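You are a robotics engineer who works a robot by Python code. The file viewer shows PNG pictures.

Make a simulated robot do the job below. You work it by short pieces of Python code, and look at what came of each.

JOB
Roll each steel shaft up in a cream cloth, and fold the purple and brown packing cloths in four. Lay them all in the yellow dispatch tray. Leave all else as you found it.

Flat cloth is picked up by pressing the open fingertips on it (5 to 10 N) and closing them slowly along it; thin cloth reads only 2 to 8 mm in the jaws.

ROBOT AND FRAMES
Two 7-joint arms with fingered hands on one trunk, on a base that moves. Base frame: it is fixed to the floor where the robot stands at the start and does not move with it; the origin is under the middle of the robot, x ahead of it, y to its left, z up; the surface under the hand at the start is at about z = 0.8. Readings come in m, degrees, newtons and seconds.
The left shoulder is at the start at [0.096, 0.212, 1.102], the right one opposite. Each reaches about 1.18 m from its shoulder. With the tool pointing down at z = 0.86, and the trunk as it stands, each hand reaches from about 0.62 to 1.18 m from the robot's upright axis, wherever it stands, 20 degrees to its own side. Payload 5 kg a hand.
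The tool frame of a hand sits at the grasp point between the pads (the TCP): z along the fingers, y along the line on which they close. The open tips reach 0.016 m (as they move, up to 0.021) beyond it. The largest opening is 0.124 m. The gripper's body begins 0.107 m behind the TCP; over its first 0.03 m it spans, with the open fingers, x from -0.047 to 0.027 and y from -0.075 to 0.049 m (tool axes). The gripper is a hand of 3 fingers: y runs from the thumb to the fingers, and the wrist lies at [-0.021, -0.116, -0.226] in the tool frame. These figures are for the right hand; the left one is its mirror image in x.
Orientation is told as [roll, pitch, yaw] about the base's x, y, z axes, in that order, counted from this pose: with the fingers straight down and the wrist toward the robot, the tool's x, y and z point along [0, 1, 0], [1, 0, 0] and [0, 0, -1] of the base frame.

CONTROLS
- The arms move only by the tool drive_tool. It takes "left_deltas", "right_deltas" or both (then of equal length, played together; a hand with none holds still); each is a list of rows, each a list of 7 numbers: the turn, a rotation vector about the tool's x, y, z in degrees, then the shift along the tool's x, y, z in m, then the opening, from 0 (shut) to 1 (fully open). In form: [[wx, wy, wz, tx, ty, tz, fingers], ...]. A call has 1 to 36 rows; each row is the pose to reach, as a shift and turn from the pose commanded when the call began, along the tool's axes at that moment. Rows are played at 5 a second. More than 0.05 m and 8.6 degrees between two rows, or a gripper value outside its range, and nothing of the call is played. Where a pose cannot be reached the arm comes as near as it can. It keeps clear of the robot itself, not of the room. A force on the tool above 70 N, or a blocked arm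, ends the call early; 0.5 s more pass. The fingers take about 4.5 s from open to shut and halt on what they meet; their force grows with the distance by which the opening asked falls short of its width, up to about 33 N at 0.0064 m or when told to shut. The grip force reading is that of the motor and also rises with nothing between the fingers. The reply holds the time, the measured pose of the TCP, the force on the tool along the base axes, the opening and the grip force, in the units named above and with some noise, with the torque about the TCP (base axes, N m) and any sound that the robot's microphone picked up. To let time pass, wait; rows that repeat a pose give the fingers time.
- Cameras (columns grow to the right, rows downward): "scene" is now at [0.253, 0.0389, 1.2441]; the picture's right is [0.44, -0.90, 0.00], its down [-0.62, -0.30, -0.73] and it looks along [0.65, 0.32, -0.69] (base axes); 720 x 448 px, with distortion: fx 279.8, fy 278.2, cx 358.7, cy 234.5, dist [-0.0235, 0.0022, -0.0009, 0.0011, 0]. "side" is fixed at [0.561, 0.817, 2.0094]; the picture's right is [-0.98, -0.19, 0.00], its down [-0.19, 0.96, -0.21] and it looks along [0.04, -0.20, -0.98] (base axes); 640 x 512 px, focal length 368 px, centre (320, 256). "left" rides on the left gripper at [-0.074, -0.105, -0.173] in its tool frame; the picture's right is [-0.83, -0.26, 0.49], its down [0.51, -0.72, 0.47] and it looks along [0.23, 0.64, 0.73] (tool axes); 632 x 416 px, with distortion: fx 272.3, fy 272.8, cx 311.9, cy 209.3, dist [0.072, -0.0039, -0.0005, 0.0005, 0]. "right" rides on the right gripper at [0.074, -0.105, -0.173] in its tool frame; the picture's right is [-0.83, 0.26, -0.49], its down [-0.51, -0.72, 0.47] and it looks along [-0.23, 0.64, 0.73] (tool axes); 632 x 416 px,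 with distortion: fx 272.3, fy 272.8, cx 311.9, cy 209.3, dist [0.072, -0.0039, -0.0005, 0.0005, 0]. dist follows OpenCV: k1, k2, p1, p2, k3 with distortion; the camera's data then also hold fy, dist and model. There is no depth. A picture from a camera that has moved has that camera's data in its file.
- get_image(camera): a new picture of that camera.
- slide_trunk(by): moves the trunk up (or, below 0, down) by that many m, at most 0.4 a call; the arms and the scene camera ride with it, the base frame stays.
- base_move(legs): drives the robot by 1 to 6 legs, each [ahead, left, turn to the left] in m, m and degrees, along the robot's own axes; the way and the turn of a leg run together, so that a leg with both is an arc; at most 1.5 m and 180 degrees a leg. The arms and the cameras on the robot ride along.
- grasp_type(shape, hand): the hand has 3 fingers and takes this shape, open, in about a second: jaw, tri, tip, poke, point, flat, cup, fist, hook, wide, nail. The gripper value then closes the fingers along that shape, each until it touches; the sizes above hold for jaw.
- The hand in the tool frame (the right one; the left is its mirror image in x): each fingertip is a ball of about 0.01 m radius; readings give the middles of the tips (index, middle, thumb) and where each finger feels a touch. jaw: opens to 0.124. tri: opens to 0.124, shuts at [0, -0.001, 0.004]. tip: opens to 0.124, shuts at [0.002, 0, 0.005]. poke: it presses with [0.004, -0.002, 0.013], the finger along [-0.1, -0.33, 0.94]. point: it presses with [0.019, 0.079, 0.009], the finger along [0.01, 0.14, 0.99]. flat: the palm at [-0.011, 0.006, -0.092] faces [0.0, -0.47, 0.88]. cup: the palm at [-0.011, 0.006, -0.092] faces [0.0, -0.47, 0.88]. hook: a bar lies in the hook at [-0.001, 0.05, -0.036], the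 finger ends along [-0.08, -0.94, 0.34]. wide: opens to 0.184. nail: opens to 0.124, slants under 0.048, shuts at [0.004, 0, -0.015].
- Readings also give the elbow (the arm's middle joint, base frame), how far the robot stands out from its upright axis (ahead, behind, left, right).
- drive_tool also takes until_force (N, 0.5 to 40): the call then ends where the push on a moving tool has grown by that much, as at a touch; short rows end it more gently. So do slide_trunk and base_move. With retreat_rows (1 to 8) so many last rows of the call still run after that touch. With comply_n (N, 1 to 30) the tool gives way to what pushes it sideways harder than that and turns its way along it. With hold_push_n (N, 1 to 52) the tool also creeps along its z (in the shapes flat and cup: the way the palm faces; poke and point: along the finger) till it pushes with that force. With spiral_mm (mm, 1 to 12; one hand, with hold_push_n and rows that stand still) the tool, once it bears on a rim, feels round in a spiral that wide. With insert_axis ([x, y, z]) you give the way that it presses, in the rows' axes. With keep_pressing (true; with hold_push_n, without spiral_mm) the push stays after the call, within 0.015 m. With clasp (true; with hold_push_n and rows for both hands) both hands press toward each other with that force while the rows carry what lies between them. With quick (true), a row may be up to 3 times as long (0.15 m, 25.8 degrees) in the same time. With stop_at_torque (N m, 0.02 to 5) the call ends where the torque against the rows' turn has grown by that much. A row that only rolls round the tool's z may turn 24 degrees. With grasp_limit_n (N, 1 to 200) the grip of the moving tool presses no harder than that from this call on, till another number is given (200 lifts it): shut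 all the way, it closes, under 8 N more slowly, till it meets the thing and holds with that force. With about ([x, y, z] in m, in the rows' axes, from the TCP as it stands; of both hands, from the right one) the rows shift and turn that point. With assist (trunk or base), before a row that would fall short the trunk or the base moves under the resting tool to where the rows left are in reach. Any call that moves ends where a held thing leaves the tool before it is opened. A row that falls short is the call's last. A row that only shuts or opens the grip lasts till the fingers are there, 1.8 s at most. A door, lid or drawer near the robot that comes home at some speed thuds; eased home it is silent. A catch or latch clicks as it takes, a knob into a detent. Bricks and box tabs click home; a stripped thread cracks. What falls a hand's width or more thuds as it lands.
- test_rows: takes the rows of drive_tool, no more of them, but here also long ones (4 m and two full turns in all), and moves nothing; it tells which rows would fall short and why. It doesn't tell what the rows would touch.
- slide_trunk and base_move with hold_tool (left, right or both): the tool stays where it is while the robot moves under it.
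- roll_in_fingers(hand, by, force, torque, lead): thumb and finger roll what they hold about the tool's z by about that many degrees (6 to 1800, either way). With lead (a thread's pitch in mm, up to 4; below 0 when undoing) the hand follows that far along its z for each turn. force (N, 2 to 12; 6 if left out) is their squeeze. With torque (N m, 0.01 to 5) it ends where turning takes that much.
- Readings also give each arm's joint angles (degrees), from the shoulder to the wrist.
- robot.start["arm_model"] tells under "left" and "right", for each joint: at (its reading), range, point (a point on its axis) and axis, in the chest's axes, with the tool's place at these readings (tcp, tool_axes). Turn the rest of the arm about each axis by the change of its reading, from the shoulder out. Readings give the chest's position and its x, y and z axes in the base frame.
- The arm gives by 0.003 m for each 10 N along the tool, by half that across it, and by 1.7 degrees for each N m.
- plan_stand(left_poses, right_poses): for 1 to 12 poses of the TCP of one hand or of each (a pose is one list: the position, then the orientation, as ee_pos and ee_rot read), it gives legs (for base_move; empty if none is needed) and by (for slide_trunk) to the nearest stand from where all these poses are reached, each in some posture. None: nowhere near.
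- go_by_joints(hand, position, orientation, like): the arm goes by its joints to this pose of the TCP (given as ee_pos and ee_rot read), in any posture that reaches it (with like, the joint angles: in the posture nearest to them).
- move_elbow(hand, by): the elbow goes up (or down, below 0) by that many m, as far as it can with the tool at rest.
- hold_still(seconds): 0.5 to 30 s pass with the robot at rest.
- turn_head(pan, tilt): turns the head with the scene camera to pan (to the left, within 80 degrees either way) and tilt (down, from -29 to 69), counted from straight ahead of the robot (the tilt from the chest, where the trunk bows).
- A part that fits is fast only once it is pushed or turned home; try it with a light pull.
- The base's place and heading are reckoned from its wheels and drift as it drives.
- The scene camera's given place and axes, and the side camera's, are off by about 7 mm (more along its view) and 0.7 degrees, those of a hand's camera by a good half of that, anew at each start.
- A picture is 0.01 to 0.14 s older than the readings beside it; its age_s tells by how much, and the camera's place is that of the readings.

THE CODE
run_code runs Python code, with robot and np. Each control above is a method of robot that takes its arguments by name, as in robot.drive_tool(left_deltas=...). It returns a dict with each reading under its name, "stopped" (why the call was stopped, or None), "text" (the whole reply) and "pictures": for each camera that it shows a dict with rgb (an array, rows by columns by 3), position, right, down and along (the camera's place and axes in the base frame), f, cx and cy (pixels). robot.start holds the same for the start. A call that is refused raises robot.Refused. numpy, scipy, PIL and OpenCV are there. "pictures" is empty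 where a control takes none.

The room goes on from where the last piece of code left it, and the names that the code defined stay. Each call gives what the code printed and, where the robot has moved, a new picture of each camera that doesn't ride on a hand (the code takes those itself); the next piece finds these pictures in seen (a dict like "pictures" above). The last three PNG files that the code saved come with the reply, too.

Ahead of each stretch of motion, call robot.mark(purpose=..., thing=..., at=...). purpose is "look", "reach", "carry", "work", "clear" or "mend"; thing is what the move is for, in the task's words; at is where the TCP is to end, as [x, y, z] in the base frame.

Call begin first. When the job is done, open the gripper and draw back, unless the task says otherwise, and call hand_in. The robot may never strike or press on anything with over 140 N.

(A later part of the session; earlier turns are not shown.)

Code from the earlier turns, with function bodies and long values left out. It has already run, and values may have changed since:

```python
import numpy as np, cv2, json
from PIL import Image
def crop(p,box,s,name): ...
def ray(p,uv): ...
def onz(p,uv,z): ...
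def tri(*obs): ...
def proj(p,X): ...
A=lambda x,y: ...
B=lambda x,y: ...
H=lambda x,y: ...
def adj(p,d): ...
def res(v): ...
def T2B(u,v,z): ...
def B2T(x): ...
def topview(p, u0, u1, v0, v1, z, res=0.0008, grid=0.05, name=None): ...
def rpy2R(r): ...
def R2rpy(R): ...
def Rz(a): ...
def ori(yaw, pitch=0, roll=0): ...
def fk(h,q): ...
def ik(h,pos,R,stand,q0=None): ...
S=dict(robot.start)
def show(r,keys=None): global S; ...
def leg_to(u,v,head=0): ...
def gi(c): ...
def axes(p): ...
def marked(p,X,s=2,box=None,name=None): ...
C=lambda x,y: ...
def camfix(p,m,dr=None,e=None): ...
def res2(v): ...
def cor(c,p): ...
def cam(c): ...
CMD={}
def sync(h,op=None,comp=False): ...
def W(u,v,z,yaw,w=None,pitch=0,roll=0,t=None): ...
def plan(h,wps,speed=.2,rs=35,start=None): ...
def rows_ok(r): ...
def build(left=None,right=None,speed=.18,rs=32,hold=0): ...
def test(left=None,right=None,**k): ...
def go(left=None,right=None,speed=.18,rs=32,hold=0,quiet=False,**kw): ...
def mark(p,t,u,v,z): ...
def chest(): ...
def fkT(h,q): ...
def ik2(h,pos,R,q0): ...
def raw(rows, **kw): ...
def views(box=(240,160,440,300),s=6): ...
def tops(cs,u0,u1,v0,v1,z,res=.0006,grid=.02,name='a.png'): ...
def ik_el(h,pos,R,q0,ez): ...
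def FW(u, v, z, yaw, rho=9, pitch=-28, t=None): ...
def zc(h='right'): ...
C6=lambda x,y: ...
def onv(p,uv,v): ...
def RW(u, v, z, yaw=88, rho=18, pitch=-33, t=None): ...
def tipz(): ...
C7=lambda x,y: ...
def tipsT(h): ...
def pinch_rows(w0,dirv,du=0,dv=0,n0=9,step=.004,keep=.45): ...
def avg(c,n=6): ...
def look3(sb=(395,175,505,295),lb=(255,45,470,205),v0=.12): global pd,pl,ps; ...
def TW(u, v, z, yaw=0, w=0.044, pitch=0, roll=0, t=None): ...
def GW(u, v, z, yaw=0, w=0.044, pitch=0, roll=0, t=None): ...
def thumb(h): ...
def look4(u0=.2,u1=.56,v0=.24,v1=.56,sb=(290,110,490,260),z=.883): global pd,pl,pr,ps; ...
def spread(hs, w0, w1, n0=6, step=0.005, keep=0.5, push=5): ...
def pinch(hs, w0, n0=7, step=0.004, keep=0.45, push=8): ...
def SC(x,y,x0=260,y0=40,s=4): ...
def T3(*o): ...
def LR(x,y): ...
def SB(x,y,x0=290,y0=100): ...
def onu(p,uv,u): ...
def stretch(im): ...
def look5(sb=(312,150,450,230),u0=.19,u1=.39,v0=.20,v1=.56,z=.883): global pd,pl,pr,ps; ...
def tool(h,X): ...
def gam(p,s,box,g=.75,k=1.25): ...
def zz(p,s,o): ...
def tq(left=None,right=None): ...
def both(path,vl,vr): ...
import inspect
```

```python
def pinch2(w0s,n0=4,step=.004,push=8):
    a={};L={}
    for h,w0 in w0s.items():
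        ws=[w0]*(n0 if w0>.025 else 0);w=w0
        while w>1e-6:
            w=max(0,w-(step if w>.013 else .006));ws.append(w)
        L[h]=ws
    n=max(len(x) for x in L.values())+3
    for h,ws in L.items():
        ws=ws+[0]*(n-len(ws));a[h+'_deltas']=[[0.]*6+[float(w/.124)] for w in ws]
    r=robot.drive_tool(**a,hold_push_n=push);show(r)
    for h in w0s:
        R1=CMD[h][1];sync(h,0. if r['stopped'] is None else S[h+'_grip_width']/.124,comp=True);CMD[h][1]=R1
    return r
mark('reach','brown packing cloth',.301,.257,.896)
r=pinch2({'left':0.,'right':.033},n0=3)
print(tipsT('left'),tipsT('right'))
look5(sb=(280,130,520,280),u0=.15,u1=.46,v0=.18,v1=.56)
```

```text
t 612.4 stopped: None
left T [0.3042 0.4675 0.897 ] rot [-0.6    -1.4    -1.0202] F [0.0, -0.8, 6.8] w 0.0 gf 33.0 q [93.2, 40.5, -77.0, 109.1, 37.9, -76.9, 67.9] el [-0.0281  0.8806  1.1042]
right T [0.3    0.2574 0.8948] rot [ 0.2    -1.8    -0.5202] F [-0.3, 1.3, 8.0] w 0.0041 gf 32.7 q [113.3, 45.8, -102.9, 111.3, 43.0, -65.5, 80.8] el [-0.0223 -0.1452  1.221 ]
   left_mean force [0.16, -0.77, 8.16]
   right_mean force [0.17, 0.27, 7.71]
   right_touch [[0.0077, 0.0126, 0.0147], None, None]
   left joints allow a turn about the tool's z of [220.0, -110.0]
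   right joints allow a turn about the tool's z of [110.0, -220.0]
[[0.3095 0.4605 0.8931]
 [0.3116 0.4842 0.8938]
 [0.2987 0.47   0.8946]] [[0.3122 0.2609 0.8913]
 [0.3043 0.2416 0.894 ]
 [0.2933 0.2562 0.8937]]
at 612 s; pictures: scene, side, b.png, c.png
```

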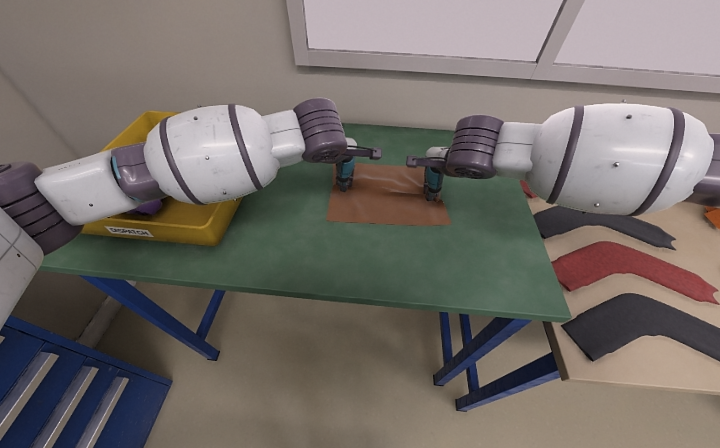

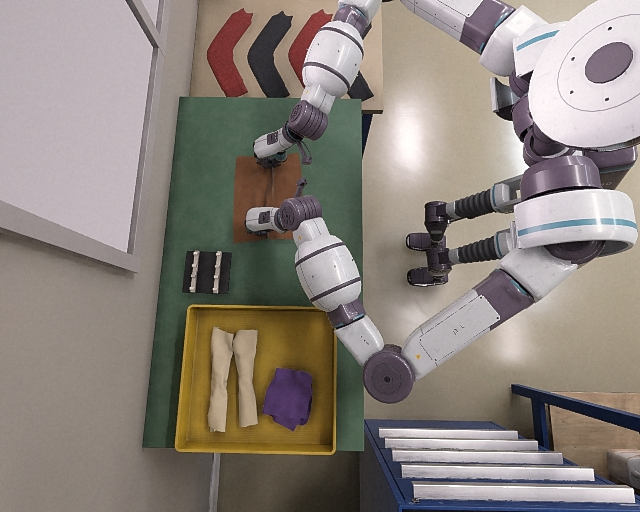

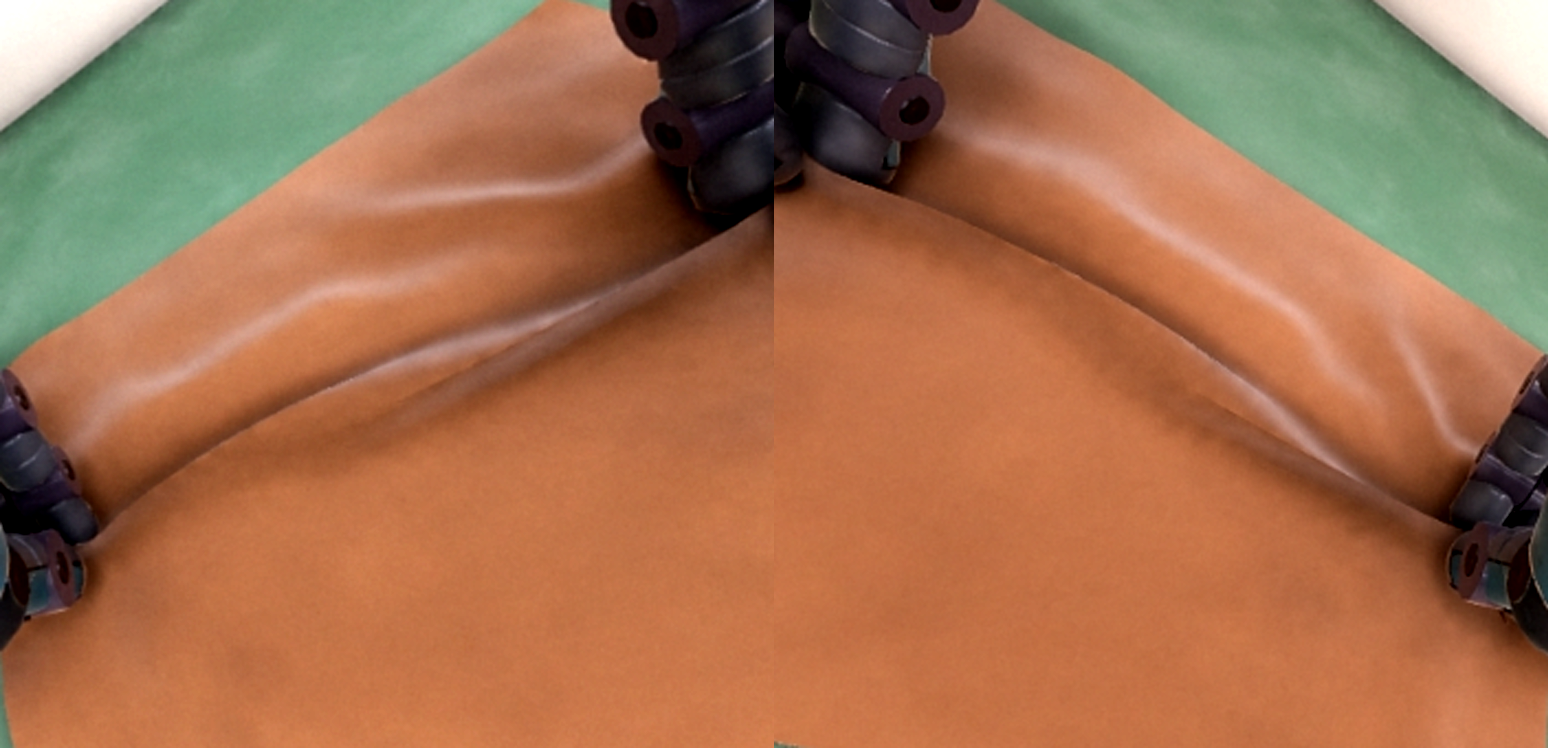

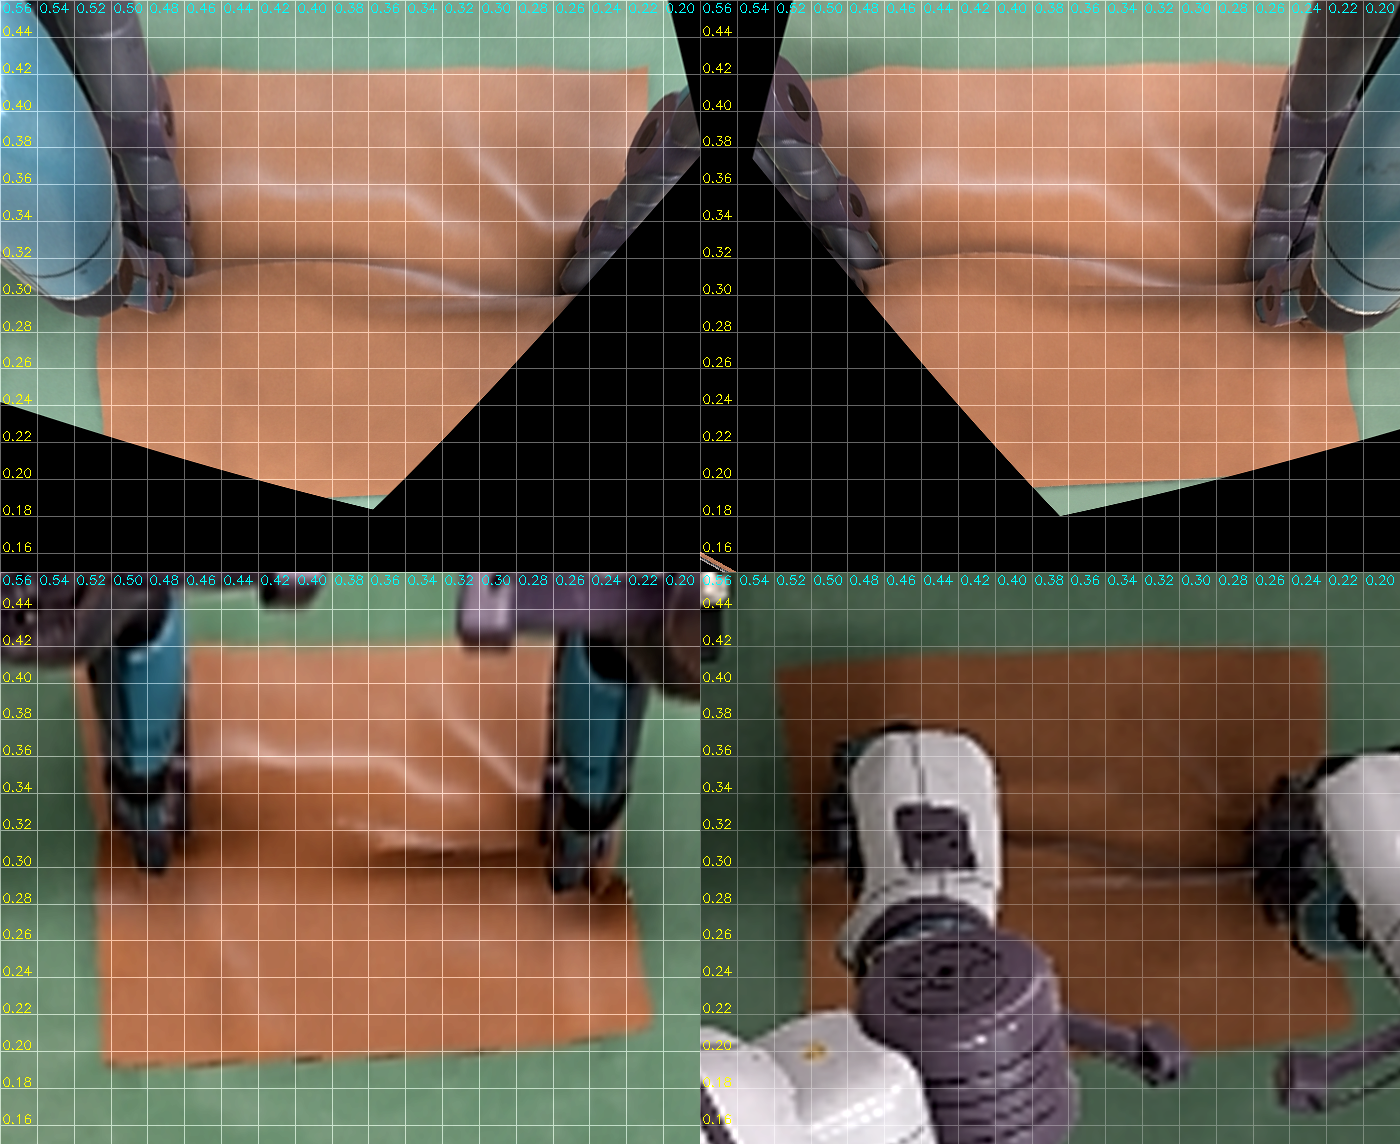

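```python
mark('work','brown packing cloth',.20,.47,1.034)
vl,vr=.466,.259
L=[W(.303,.467,.926,-.5,0,0,0,t=.9),W(.262,vl,1.035,0,0,0,0,t=1.9)]
R=[W(.300,.258,.924,-.5,0,0,0,t=.9),W(.262,vr,1.033,0,0,0,0,t=1.9)]
print(tq(L,R))
r=go(L,R)
ps=avg('scene',6);pl=avg('left',2);pr=avg('right',2);pd=avg('side',4)
Image.fromarray(stretch(marked(ps,None,5,(280,80,520,280)))).save('a.png')
Image.fromarray(np.hstack([stretch(marked(pl,None,1.6,(150,0,632,416))),stretch(marked(pr,None,1.6,(0,0,482,416)))])).save('b.png')
```

```text
14 every row is in reach
t 615.9 stopped: None
left T [0.2636 0.4679 1.0328] rot [-0.2     0.4    -0.0202] F [0.3, -0.9, -0.2] w 0.0 gf 32.8 q [101.6, 41.7, -70.8, 116.8, 49.6, -90.2, 68.2] el [-0.0162  0.8898  1.1631]
right T [0.2624 0.257  1.0313] rot [0.1    0.4    1.3798] F [0.3, 0.3, -0.4] w 0.0023 gf 32.8 q [124.1, 49.3, -98.0, 118.4, 58.2, -73.3, 74.3] el [-0.0432 -0.1659  1.2891]
   left joints allow a turn about the tool's z of [230.0, -110.0]
   right joints allow a turn about the tool's z of [110.0, -230.0]
at 617 s; pictures: scene, side, a.png, b.png
```

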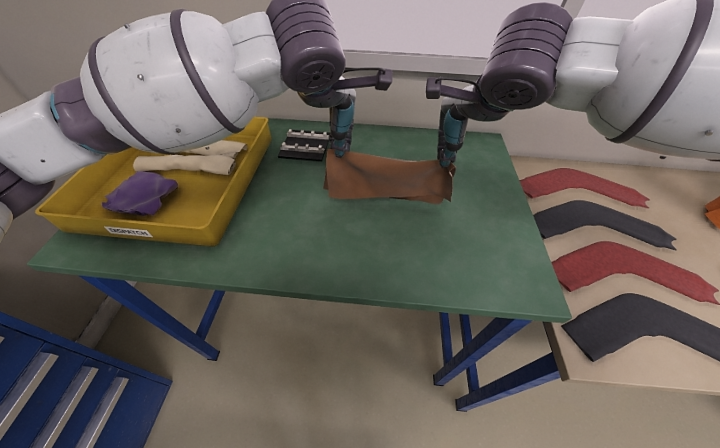

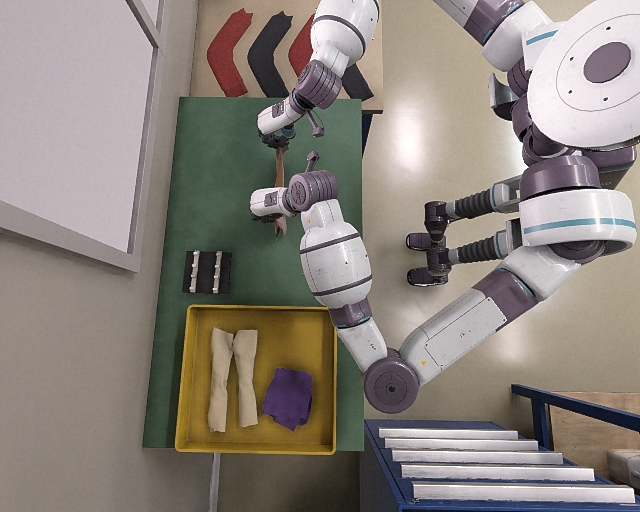

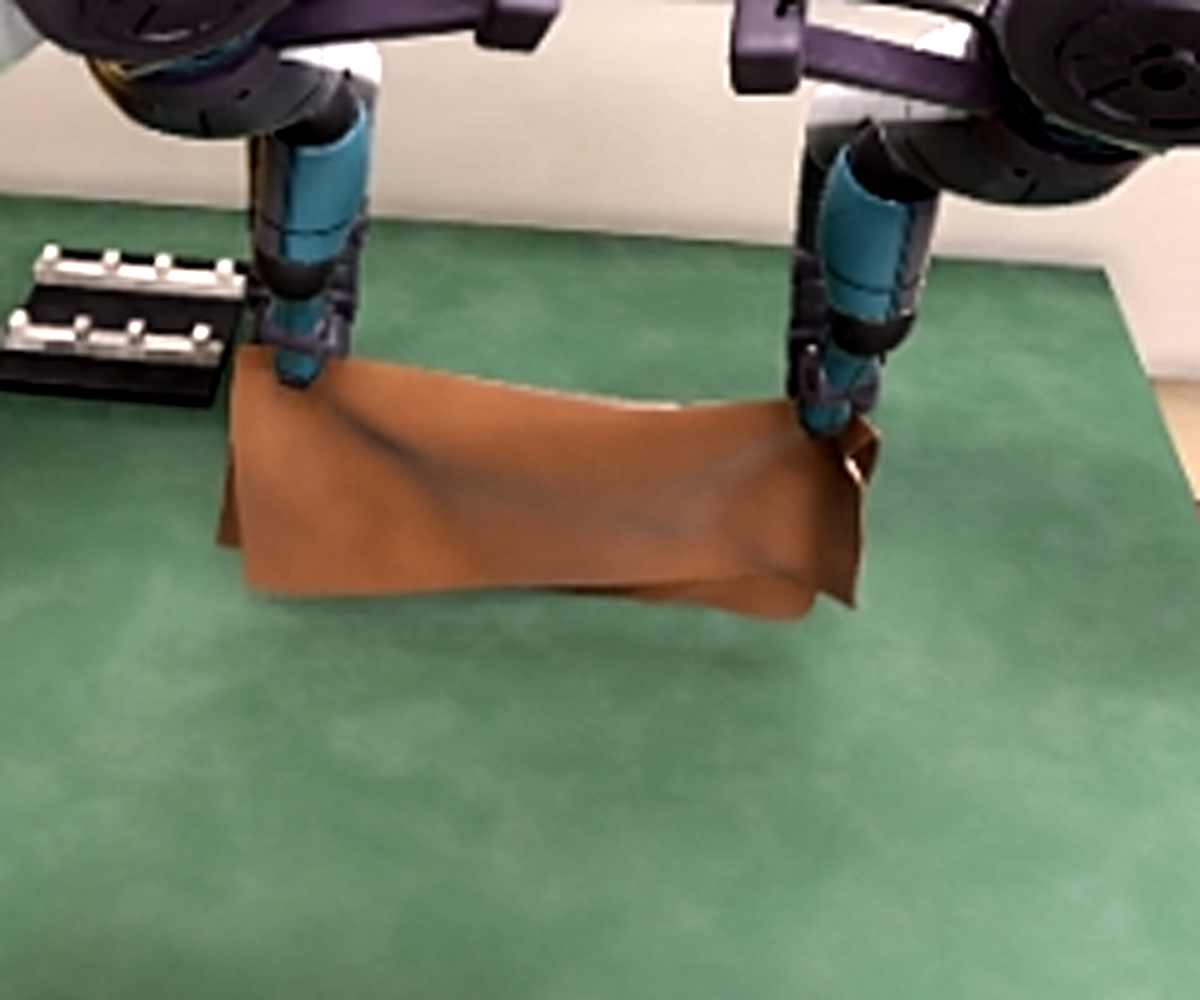

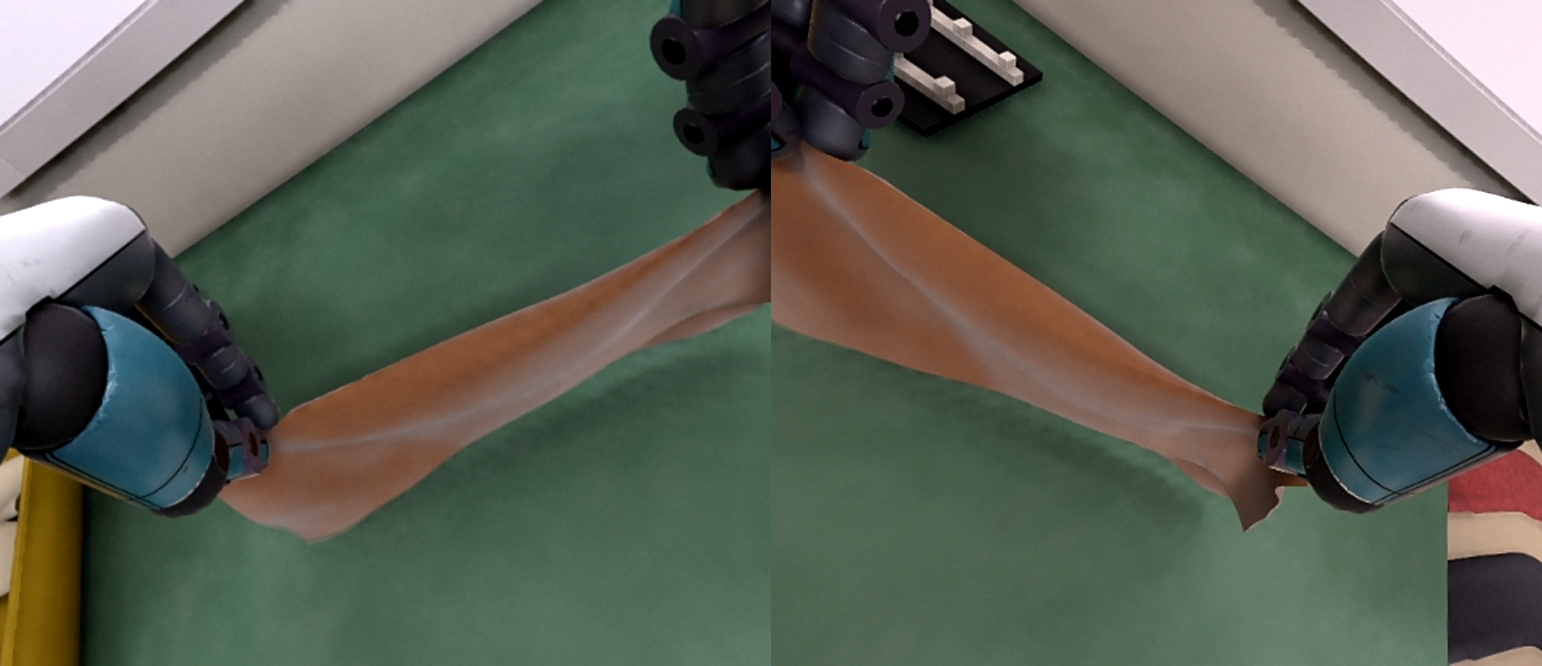

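```python
pd=avg('side',8)
Image.fromarray(gam(pd,9,(230,110,340,260),.6,1.3)).save('a.png')
Image.fromarray(gam(ps,12,(400,130,480,220),.7,1.3)).save('b.png')
Image.fromarray(gam(pr,5,(200,200,400,360),.7,1.3)).save('c.png')
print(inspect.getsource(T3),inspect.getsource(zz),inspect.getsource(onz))
```

```text
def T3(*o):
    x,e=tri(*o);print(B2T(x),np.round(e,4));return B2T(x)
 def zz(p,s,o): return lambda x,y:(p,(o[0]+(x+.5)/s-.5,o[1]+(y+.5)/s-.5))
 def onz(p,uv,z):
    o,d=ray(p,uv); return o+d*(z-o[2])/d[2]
at 617 s; pictures: a.png, b.png, c.png
```

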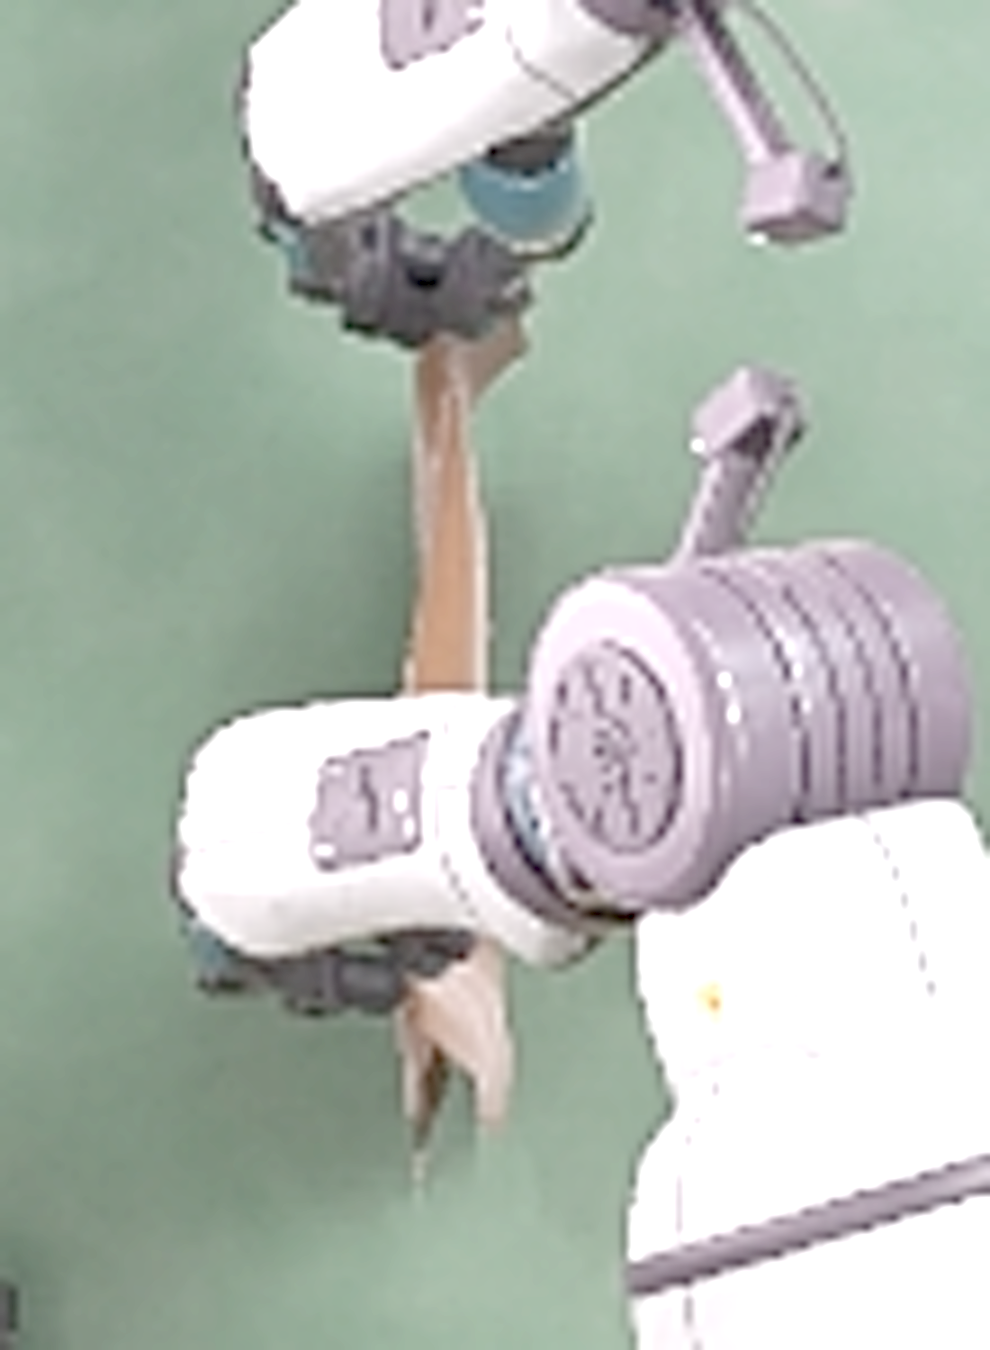

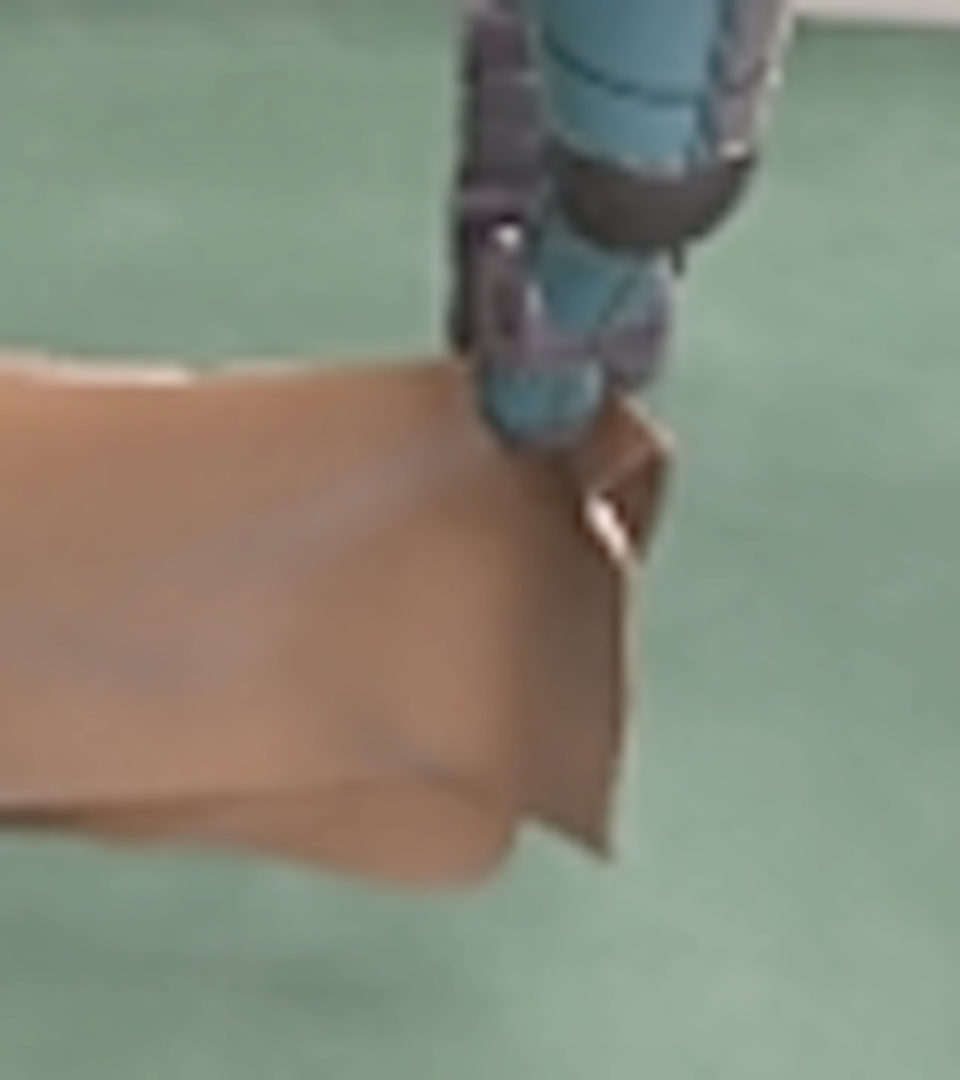

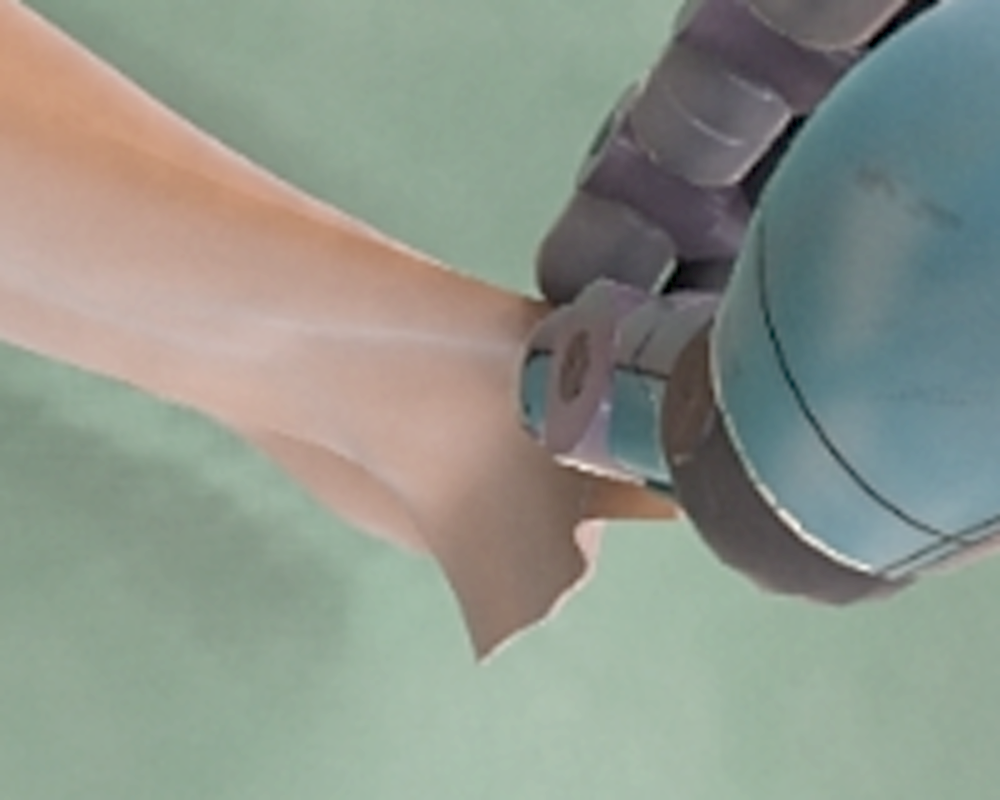

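```python
mark('work','brown packing cloth',.298,.466,.909)
path=[(.200,1.032,3,0,.8),(.160,1.020,8,0,.8),(.166,1.008,11,0,.5),(.196,.993,17,0,.7),(.245,.950,29,0,1.0),(.298,.909,40,0,1.1)]
L,R=both(path,.466,.259)
print(tq(L,R))
r=go(L,R)
look5(sb=(280,130,520,280),u0=.12,u1=.40,v0=.18,v1=.56)
```

```text
25 every row is in reach
t 623.2 stopped: None
left T [0.2981 0.4673 0.9077] rot [-0.4    40.1    -0.2202] F [1.9, -1.1, -0.2] w 0.0 gf 33.4 q [98.9, 28.4, -73.4, 79.7, 75.9, -96.7, 48.3] el [0.0338 0.7946 1.1271]
right T [0.3002 0.2572 0.9066] rot [ 0.     39.9     1.4798] F [0.0, 0.5, 0.1] w 0.0023 gf 32.5 q [115.0, 33.5, -99.4, 80.9, 92.5, -81.8, 46.0] el [ 0.0377 -0.0604  1.2318]
   left joints allow a turn about the tool's z of [110.0, -90.0]
   right joints allow a turn about the tool's z of [90.0, -110.0]
at 625 s; pictures: scene, side, b.png, c.png
```

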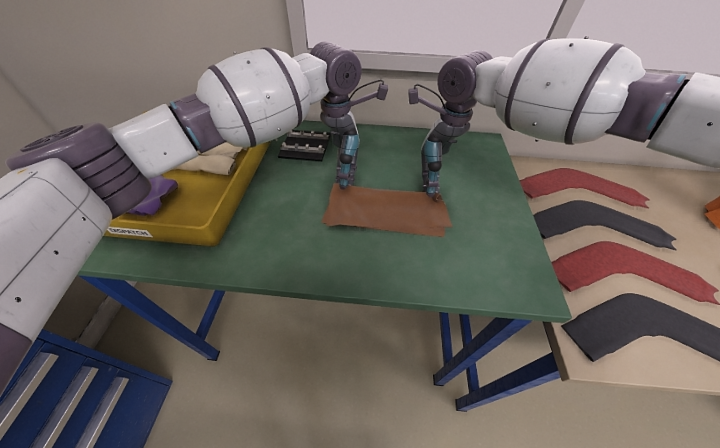

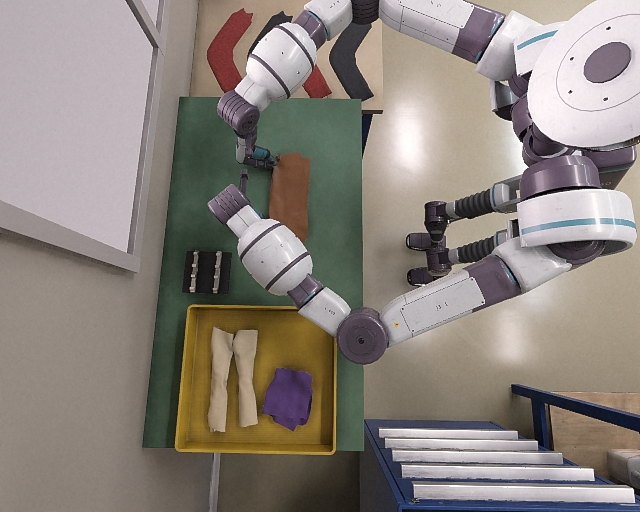

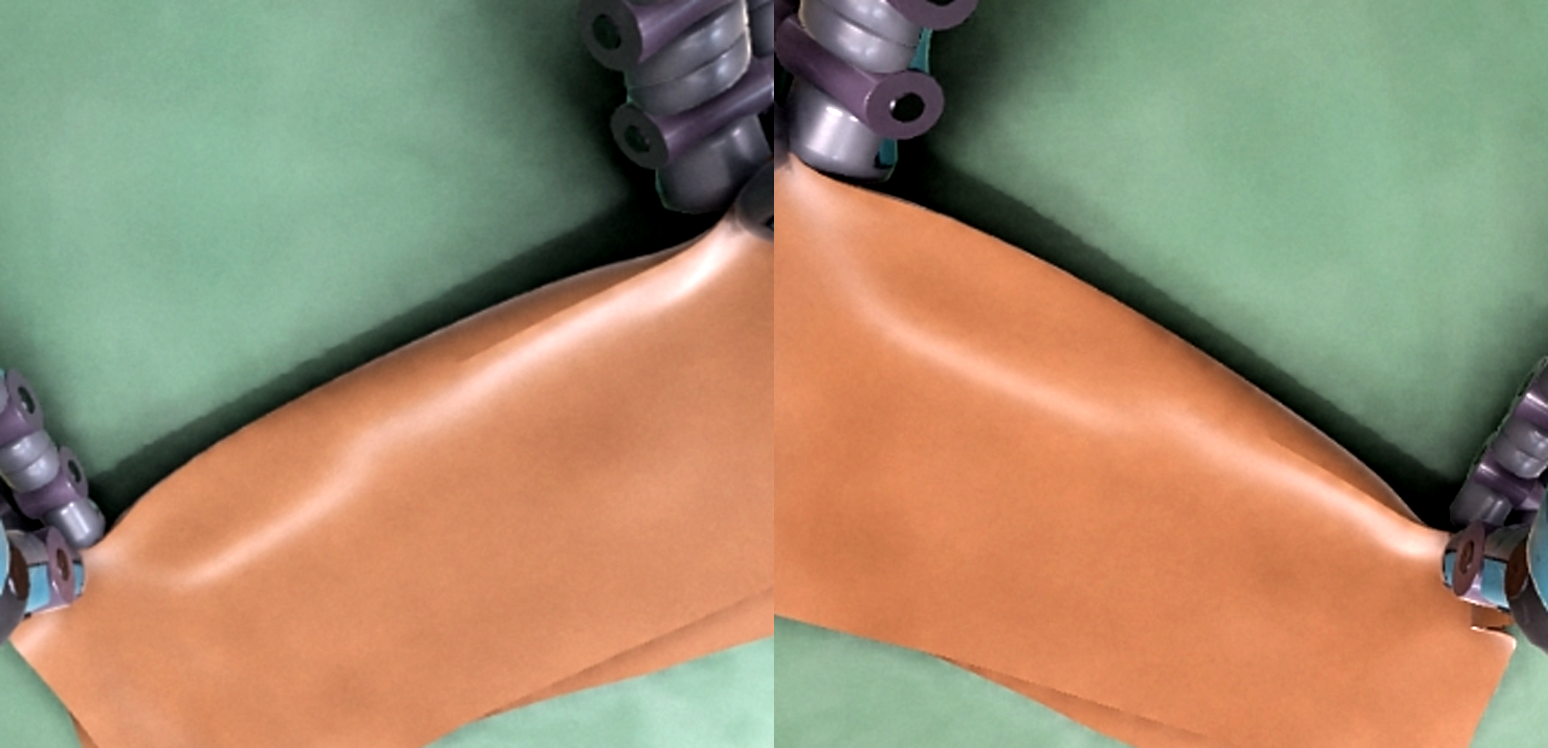

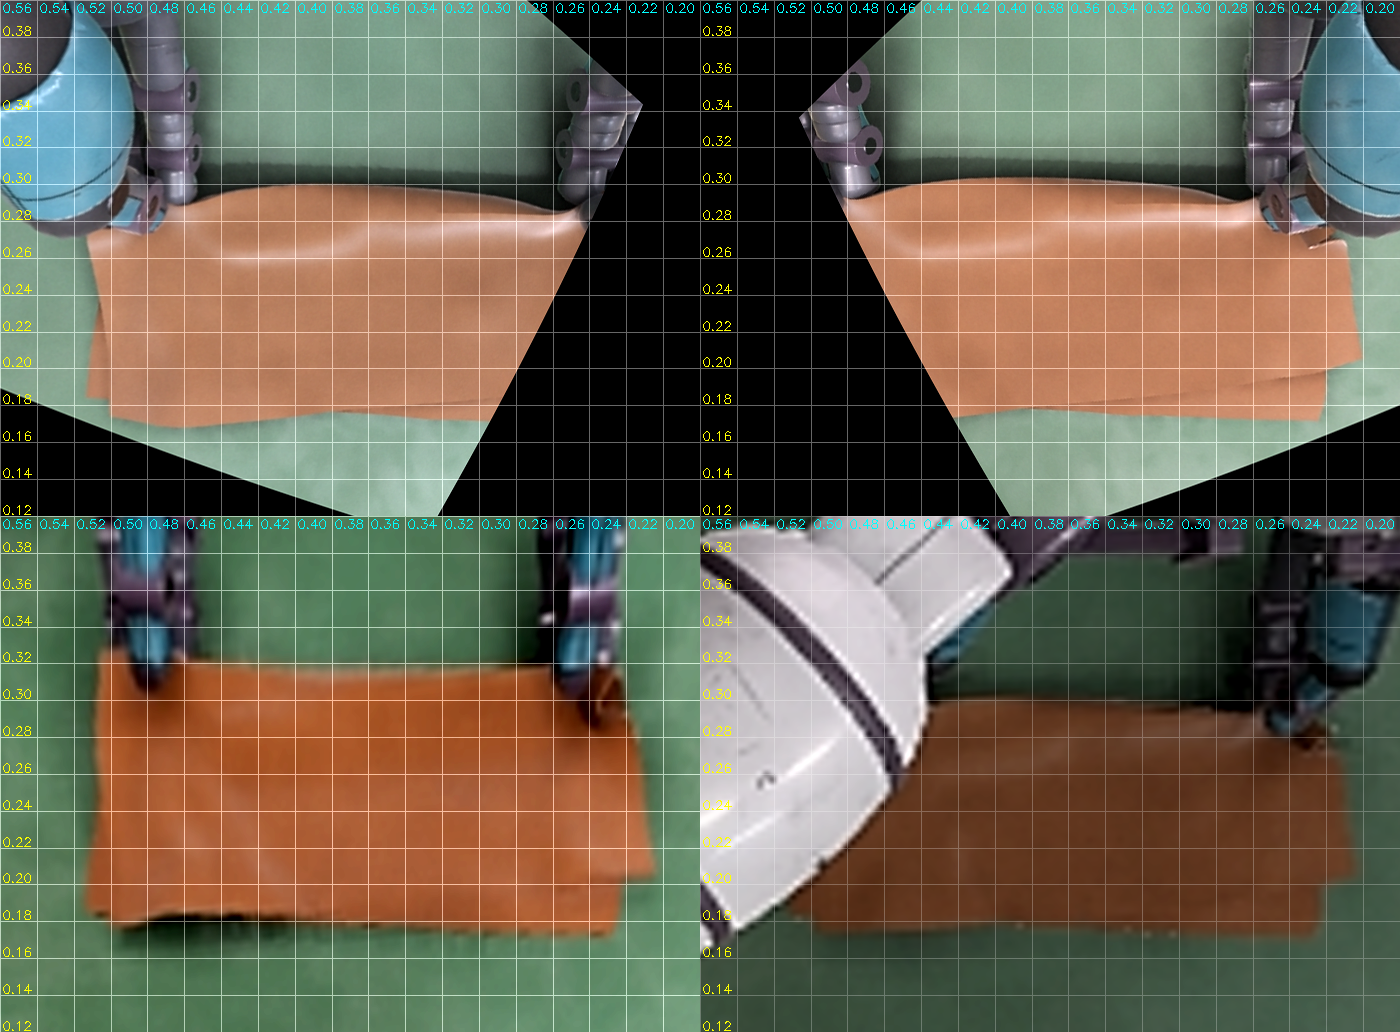

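```python
print(tipsT('left'),tipsT('right'))
mark('clear','brown packing cloth',.32,.466,.93)
L=[GW(.307,.466,.899,0,.026,40,t=1.2),GW(.337,.466,.916,0,.036,40,t=.8)]
R=[GW(.307,.259,.898,0,.026,40,t=1.2),GW(.337,.259,.915,0,.036,40,t=.8)]
r=go(L,R)
look5(sb=(280,130,520,280),u0=.12,u1=.40,v0=.18,v1=.56)
```

```text
[[0.2996 0.4566 0.8999]
 [0.3001 0.4826 0.8996]
 [0.2926 0.4689 0.9105]] [[0.3067 0.2607 0.8949]
 [0.3034 0.2421 0.9022]
 [0.2946 0.2582 0.9087]]
t 628.2 stopped: None
left T [0.3191 0.467  0.9357] rot [-0.4    40.5    -0.2202] F [1.8, -1.1, -0.4] w 0.0346 gf 0.1 q [101.1, 26.4, -72.4, 75.4, 76.7, -98.8, 45.9] el [0.0453 0.7793 1.1419]
right T [0.3192 0.2577 0.9342] rot [ 0.     39.9     1.4798] F [0.2, -0.2, 0.1] w 0.0338 gf 0.1 q [116.0, 32.0, -97.7, 77.4, 93.4, -84.3, 43.9] el [ 0.0436 -0.0495  1.2409]
   left joints allow a turn about the tool's z of [100.0, -90.0]
   right joints allow a turn about the tool's z of [90.0, -110.0]
at 628 s; pictures: scene, side, b.png, c.png
```

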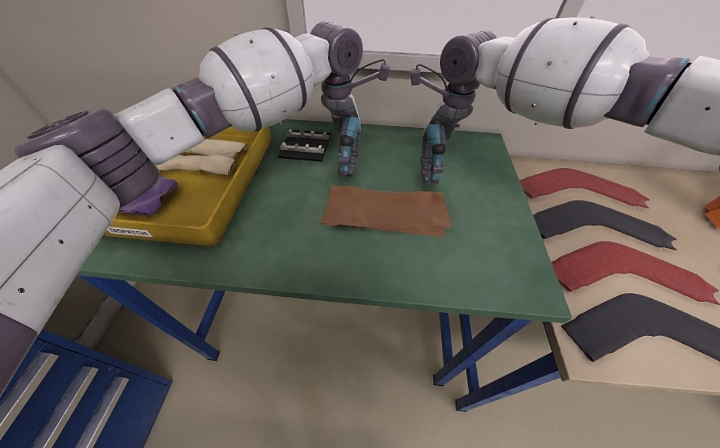

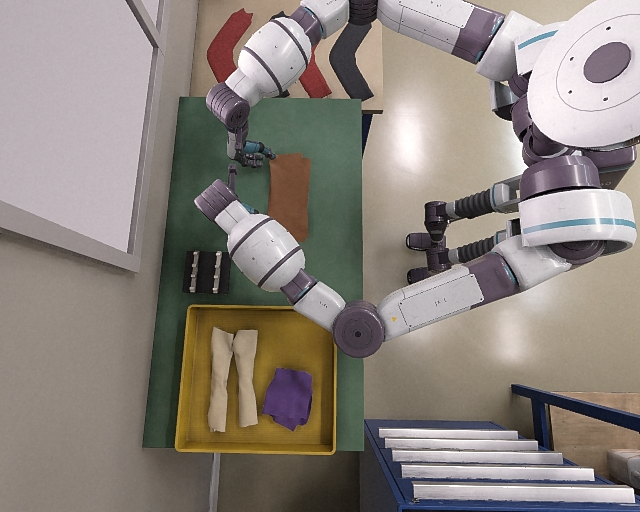

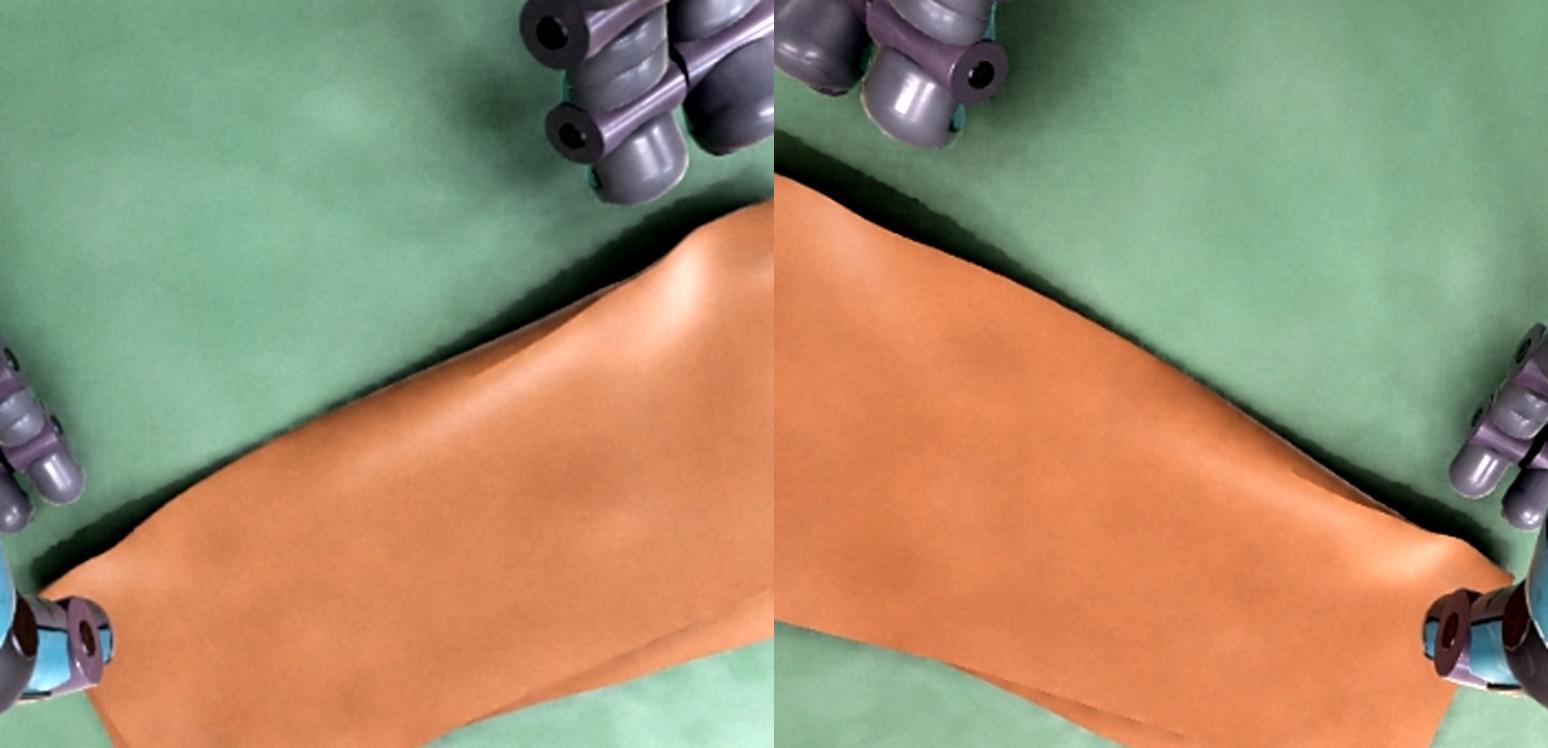

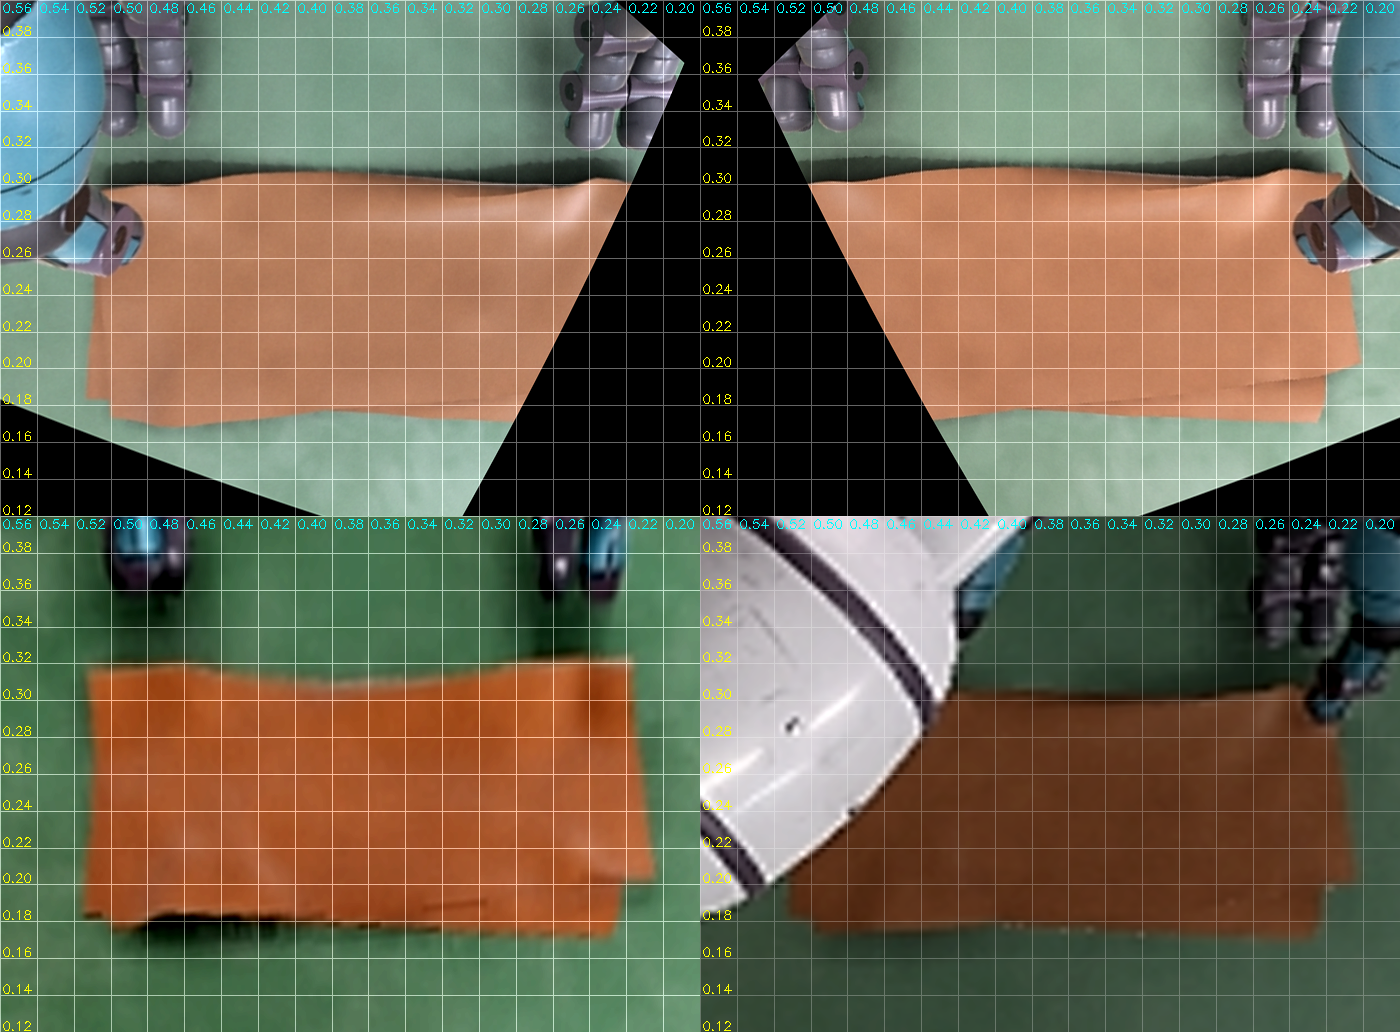

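```python
def IW(u,v,z,yaw=0,w=.034,pitch=0,roll=0,t=None):
    # (u,v,z): middle of the right index tip
    d=W(u,v,z,yaw,w,pitch,roll,t);d['p']=d['p']-d['R']@np.array([0.009,(w/2+.010),.005]);return d
for rl in(-10,10):
    d=IW(.214,.212,.892,0,.034,22,rl)
    print(rl,[B2T(d['p']+d['R']@np.array(t)) for t in S['right_fingertips']])
print(S['right_fingertips'])
R=[IW(.285,.235,.935,0,.034,32,-4,t=.9),IW(.222,.213,.918,0,.034,23,-9,t=.9),IW(.215,.212,.903,0,.034,22,-10,t=.8)]
L=[W(.30,.46,.975,-25,.04,22,0,t=1.2),W(.262,.425,.975,-62,.05,6,0,t=1.4)]
print(tq(L,R))
```

```text
-10 [array([0.2147, 0.2124, 0.8919]), array([0.2161, 0.1869, 0.8956]), array([0.163 , 0.2017, 0.9152])]
10 [array([0.2148, 0.2123, 0.8921]), array([0.2128, 0.187 , 0.8874]), array([0.1616, 0.2015, 0.9118])]
[[0.0094, 0.0277, 0.0047], [-0.0164, 0.0276, 0.0053], [-0.0016, -0.029, 0.0044]]
13 every row is in reach
at 628 s; pictures: scene, side
```

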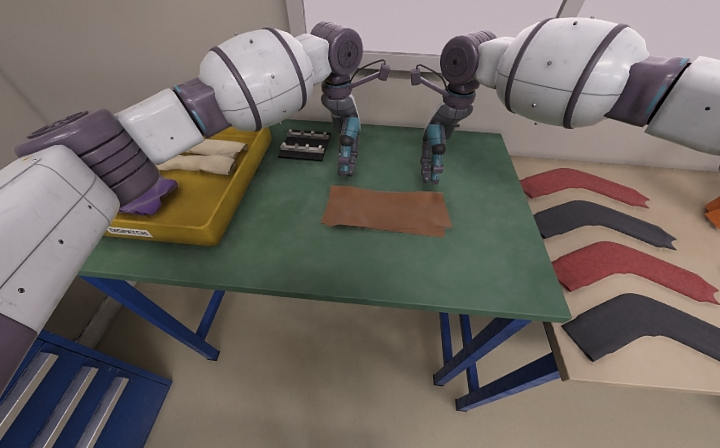

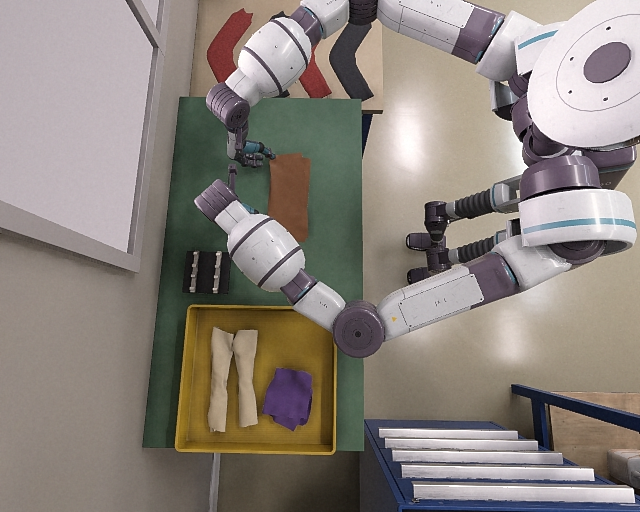

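```python
mark('reach','brown packing cloth',*B2T(R[-1]['p']))
r=go(L,R)
print(tipsT('right'))
look5(sb=(280,130,520,280),u0=.12,u1=.32,v0=.14,v1=.36)
```

```text
t 631.2 stopped: None
left T [0.2632 0.4257 0.9733] rot [ -0.4      5.7    -62.1202] F [0.5, -0.4, 0.0] w 0.0484 gf 0.1 q [96.0, 38.9, -67.5, 102.8, 78.5, -71.0, -3.2] el [-0.0133  0.8722  1.1239]
right T [0.194  0.2003 0.9174] rot [-9.6    22.3     1.3798] F [-0.1, 0.0, -0.1] w 0.034 gf 0.0 q [120.2, 48.6, -104.5, 114.1, 70.3, -79.4, 63.0] el [-0.0374 -0.163   1.2608]
   left joints allow a turn about the tool's z of [170.0, -170.0]
   right joints allow a turn about the tool's z of [90.0, -210.0]
[[0.2162 0.2089 0.9012]
 [0.219  0.1838 0.9046]
 [0.167  0.1988 0.9236]]
at 631 s; pictures: scene, side, b.png, c.png
```

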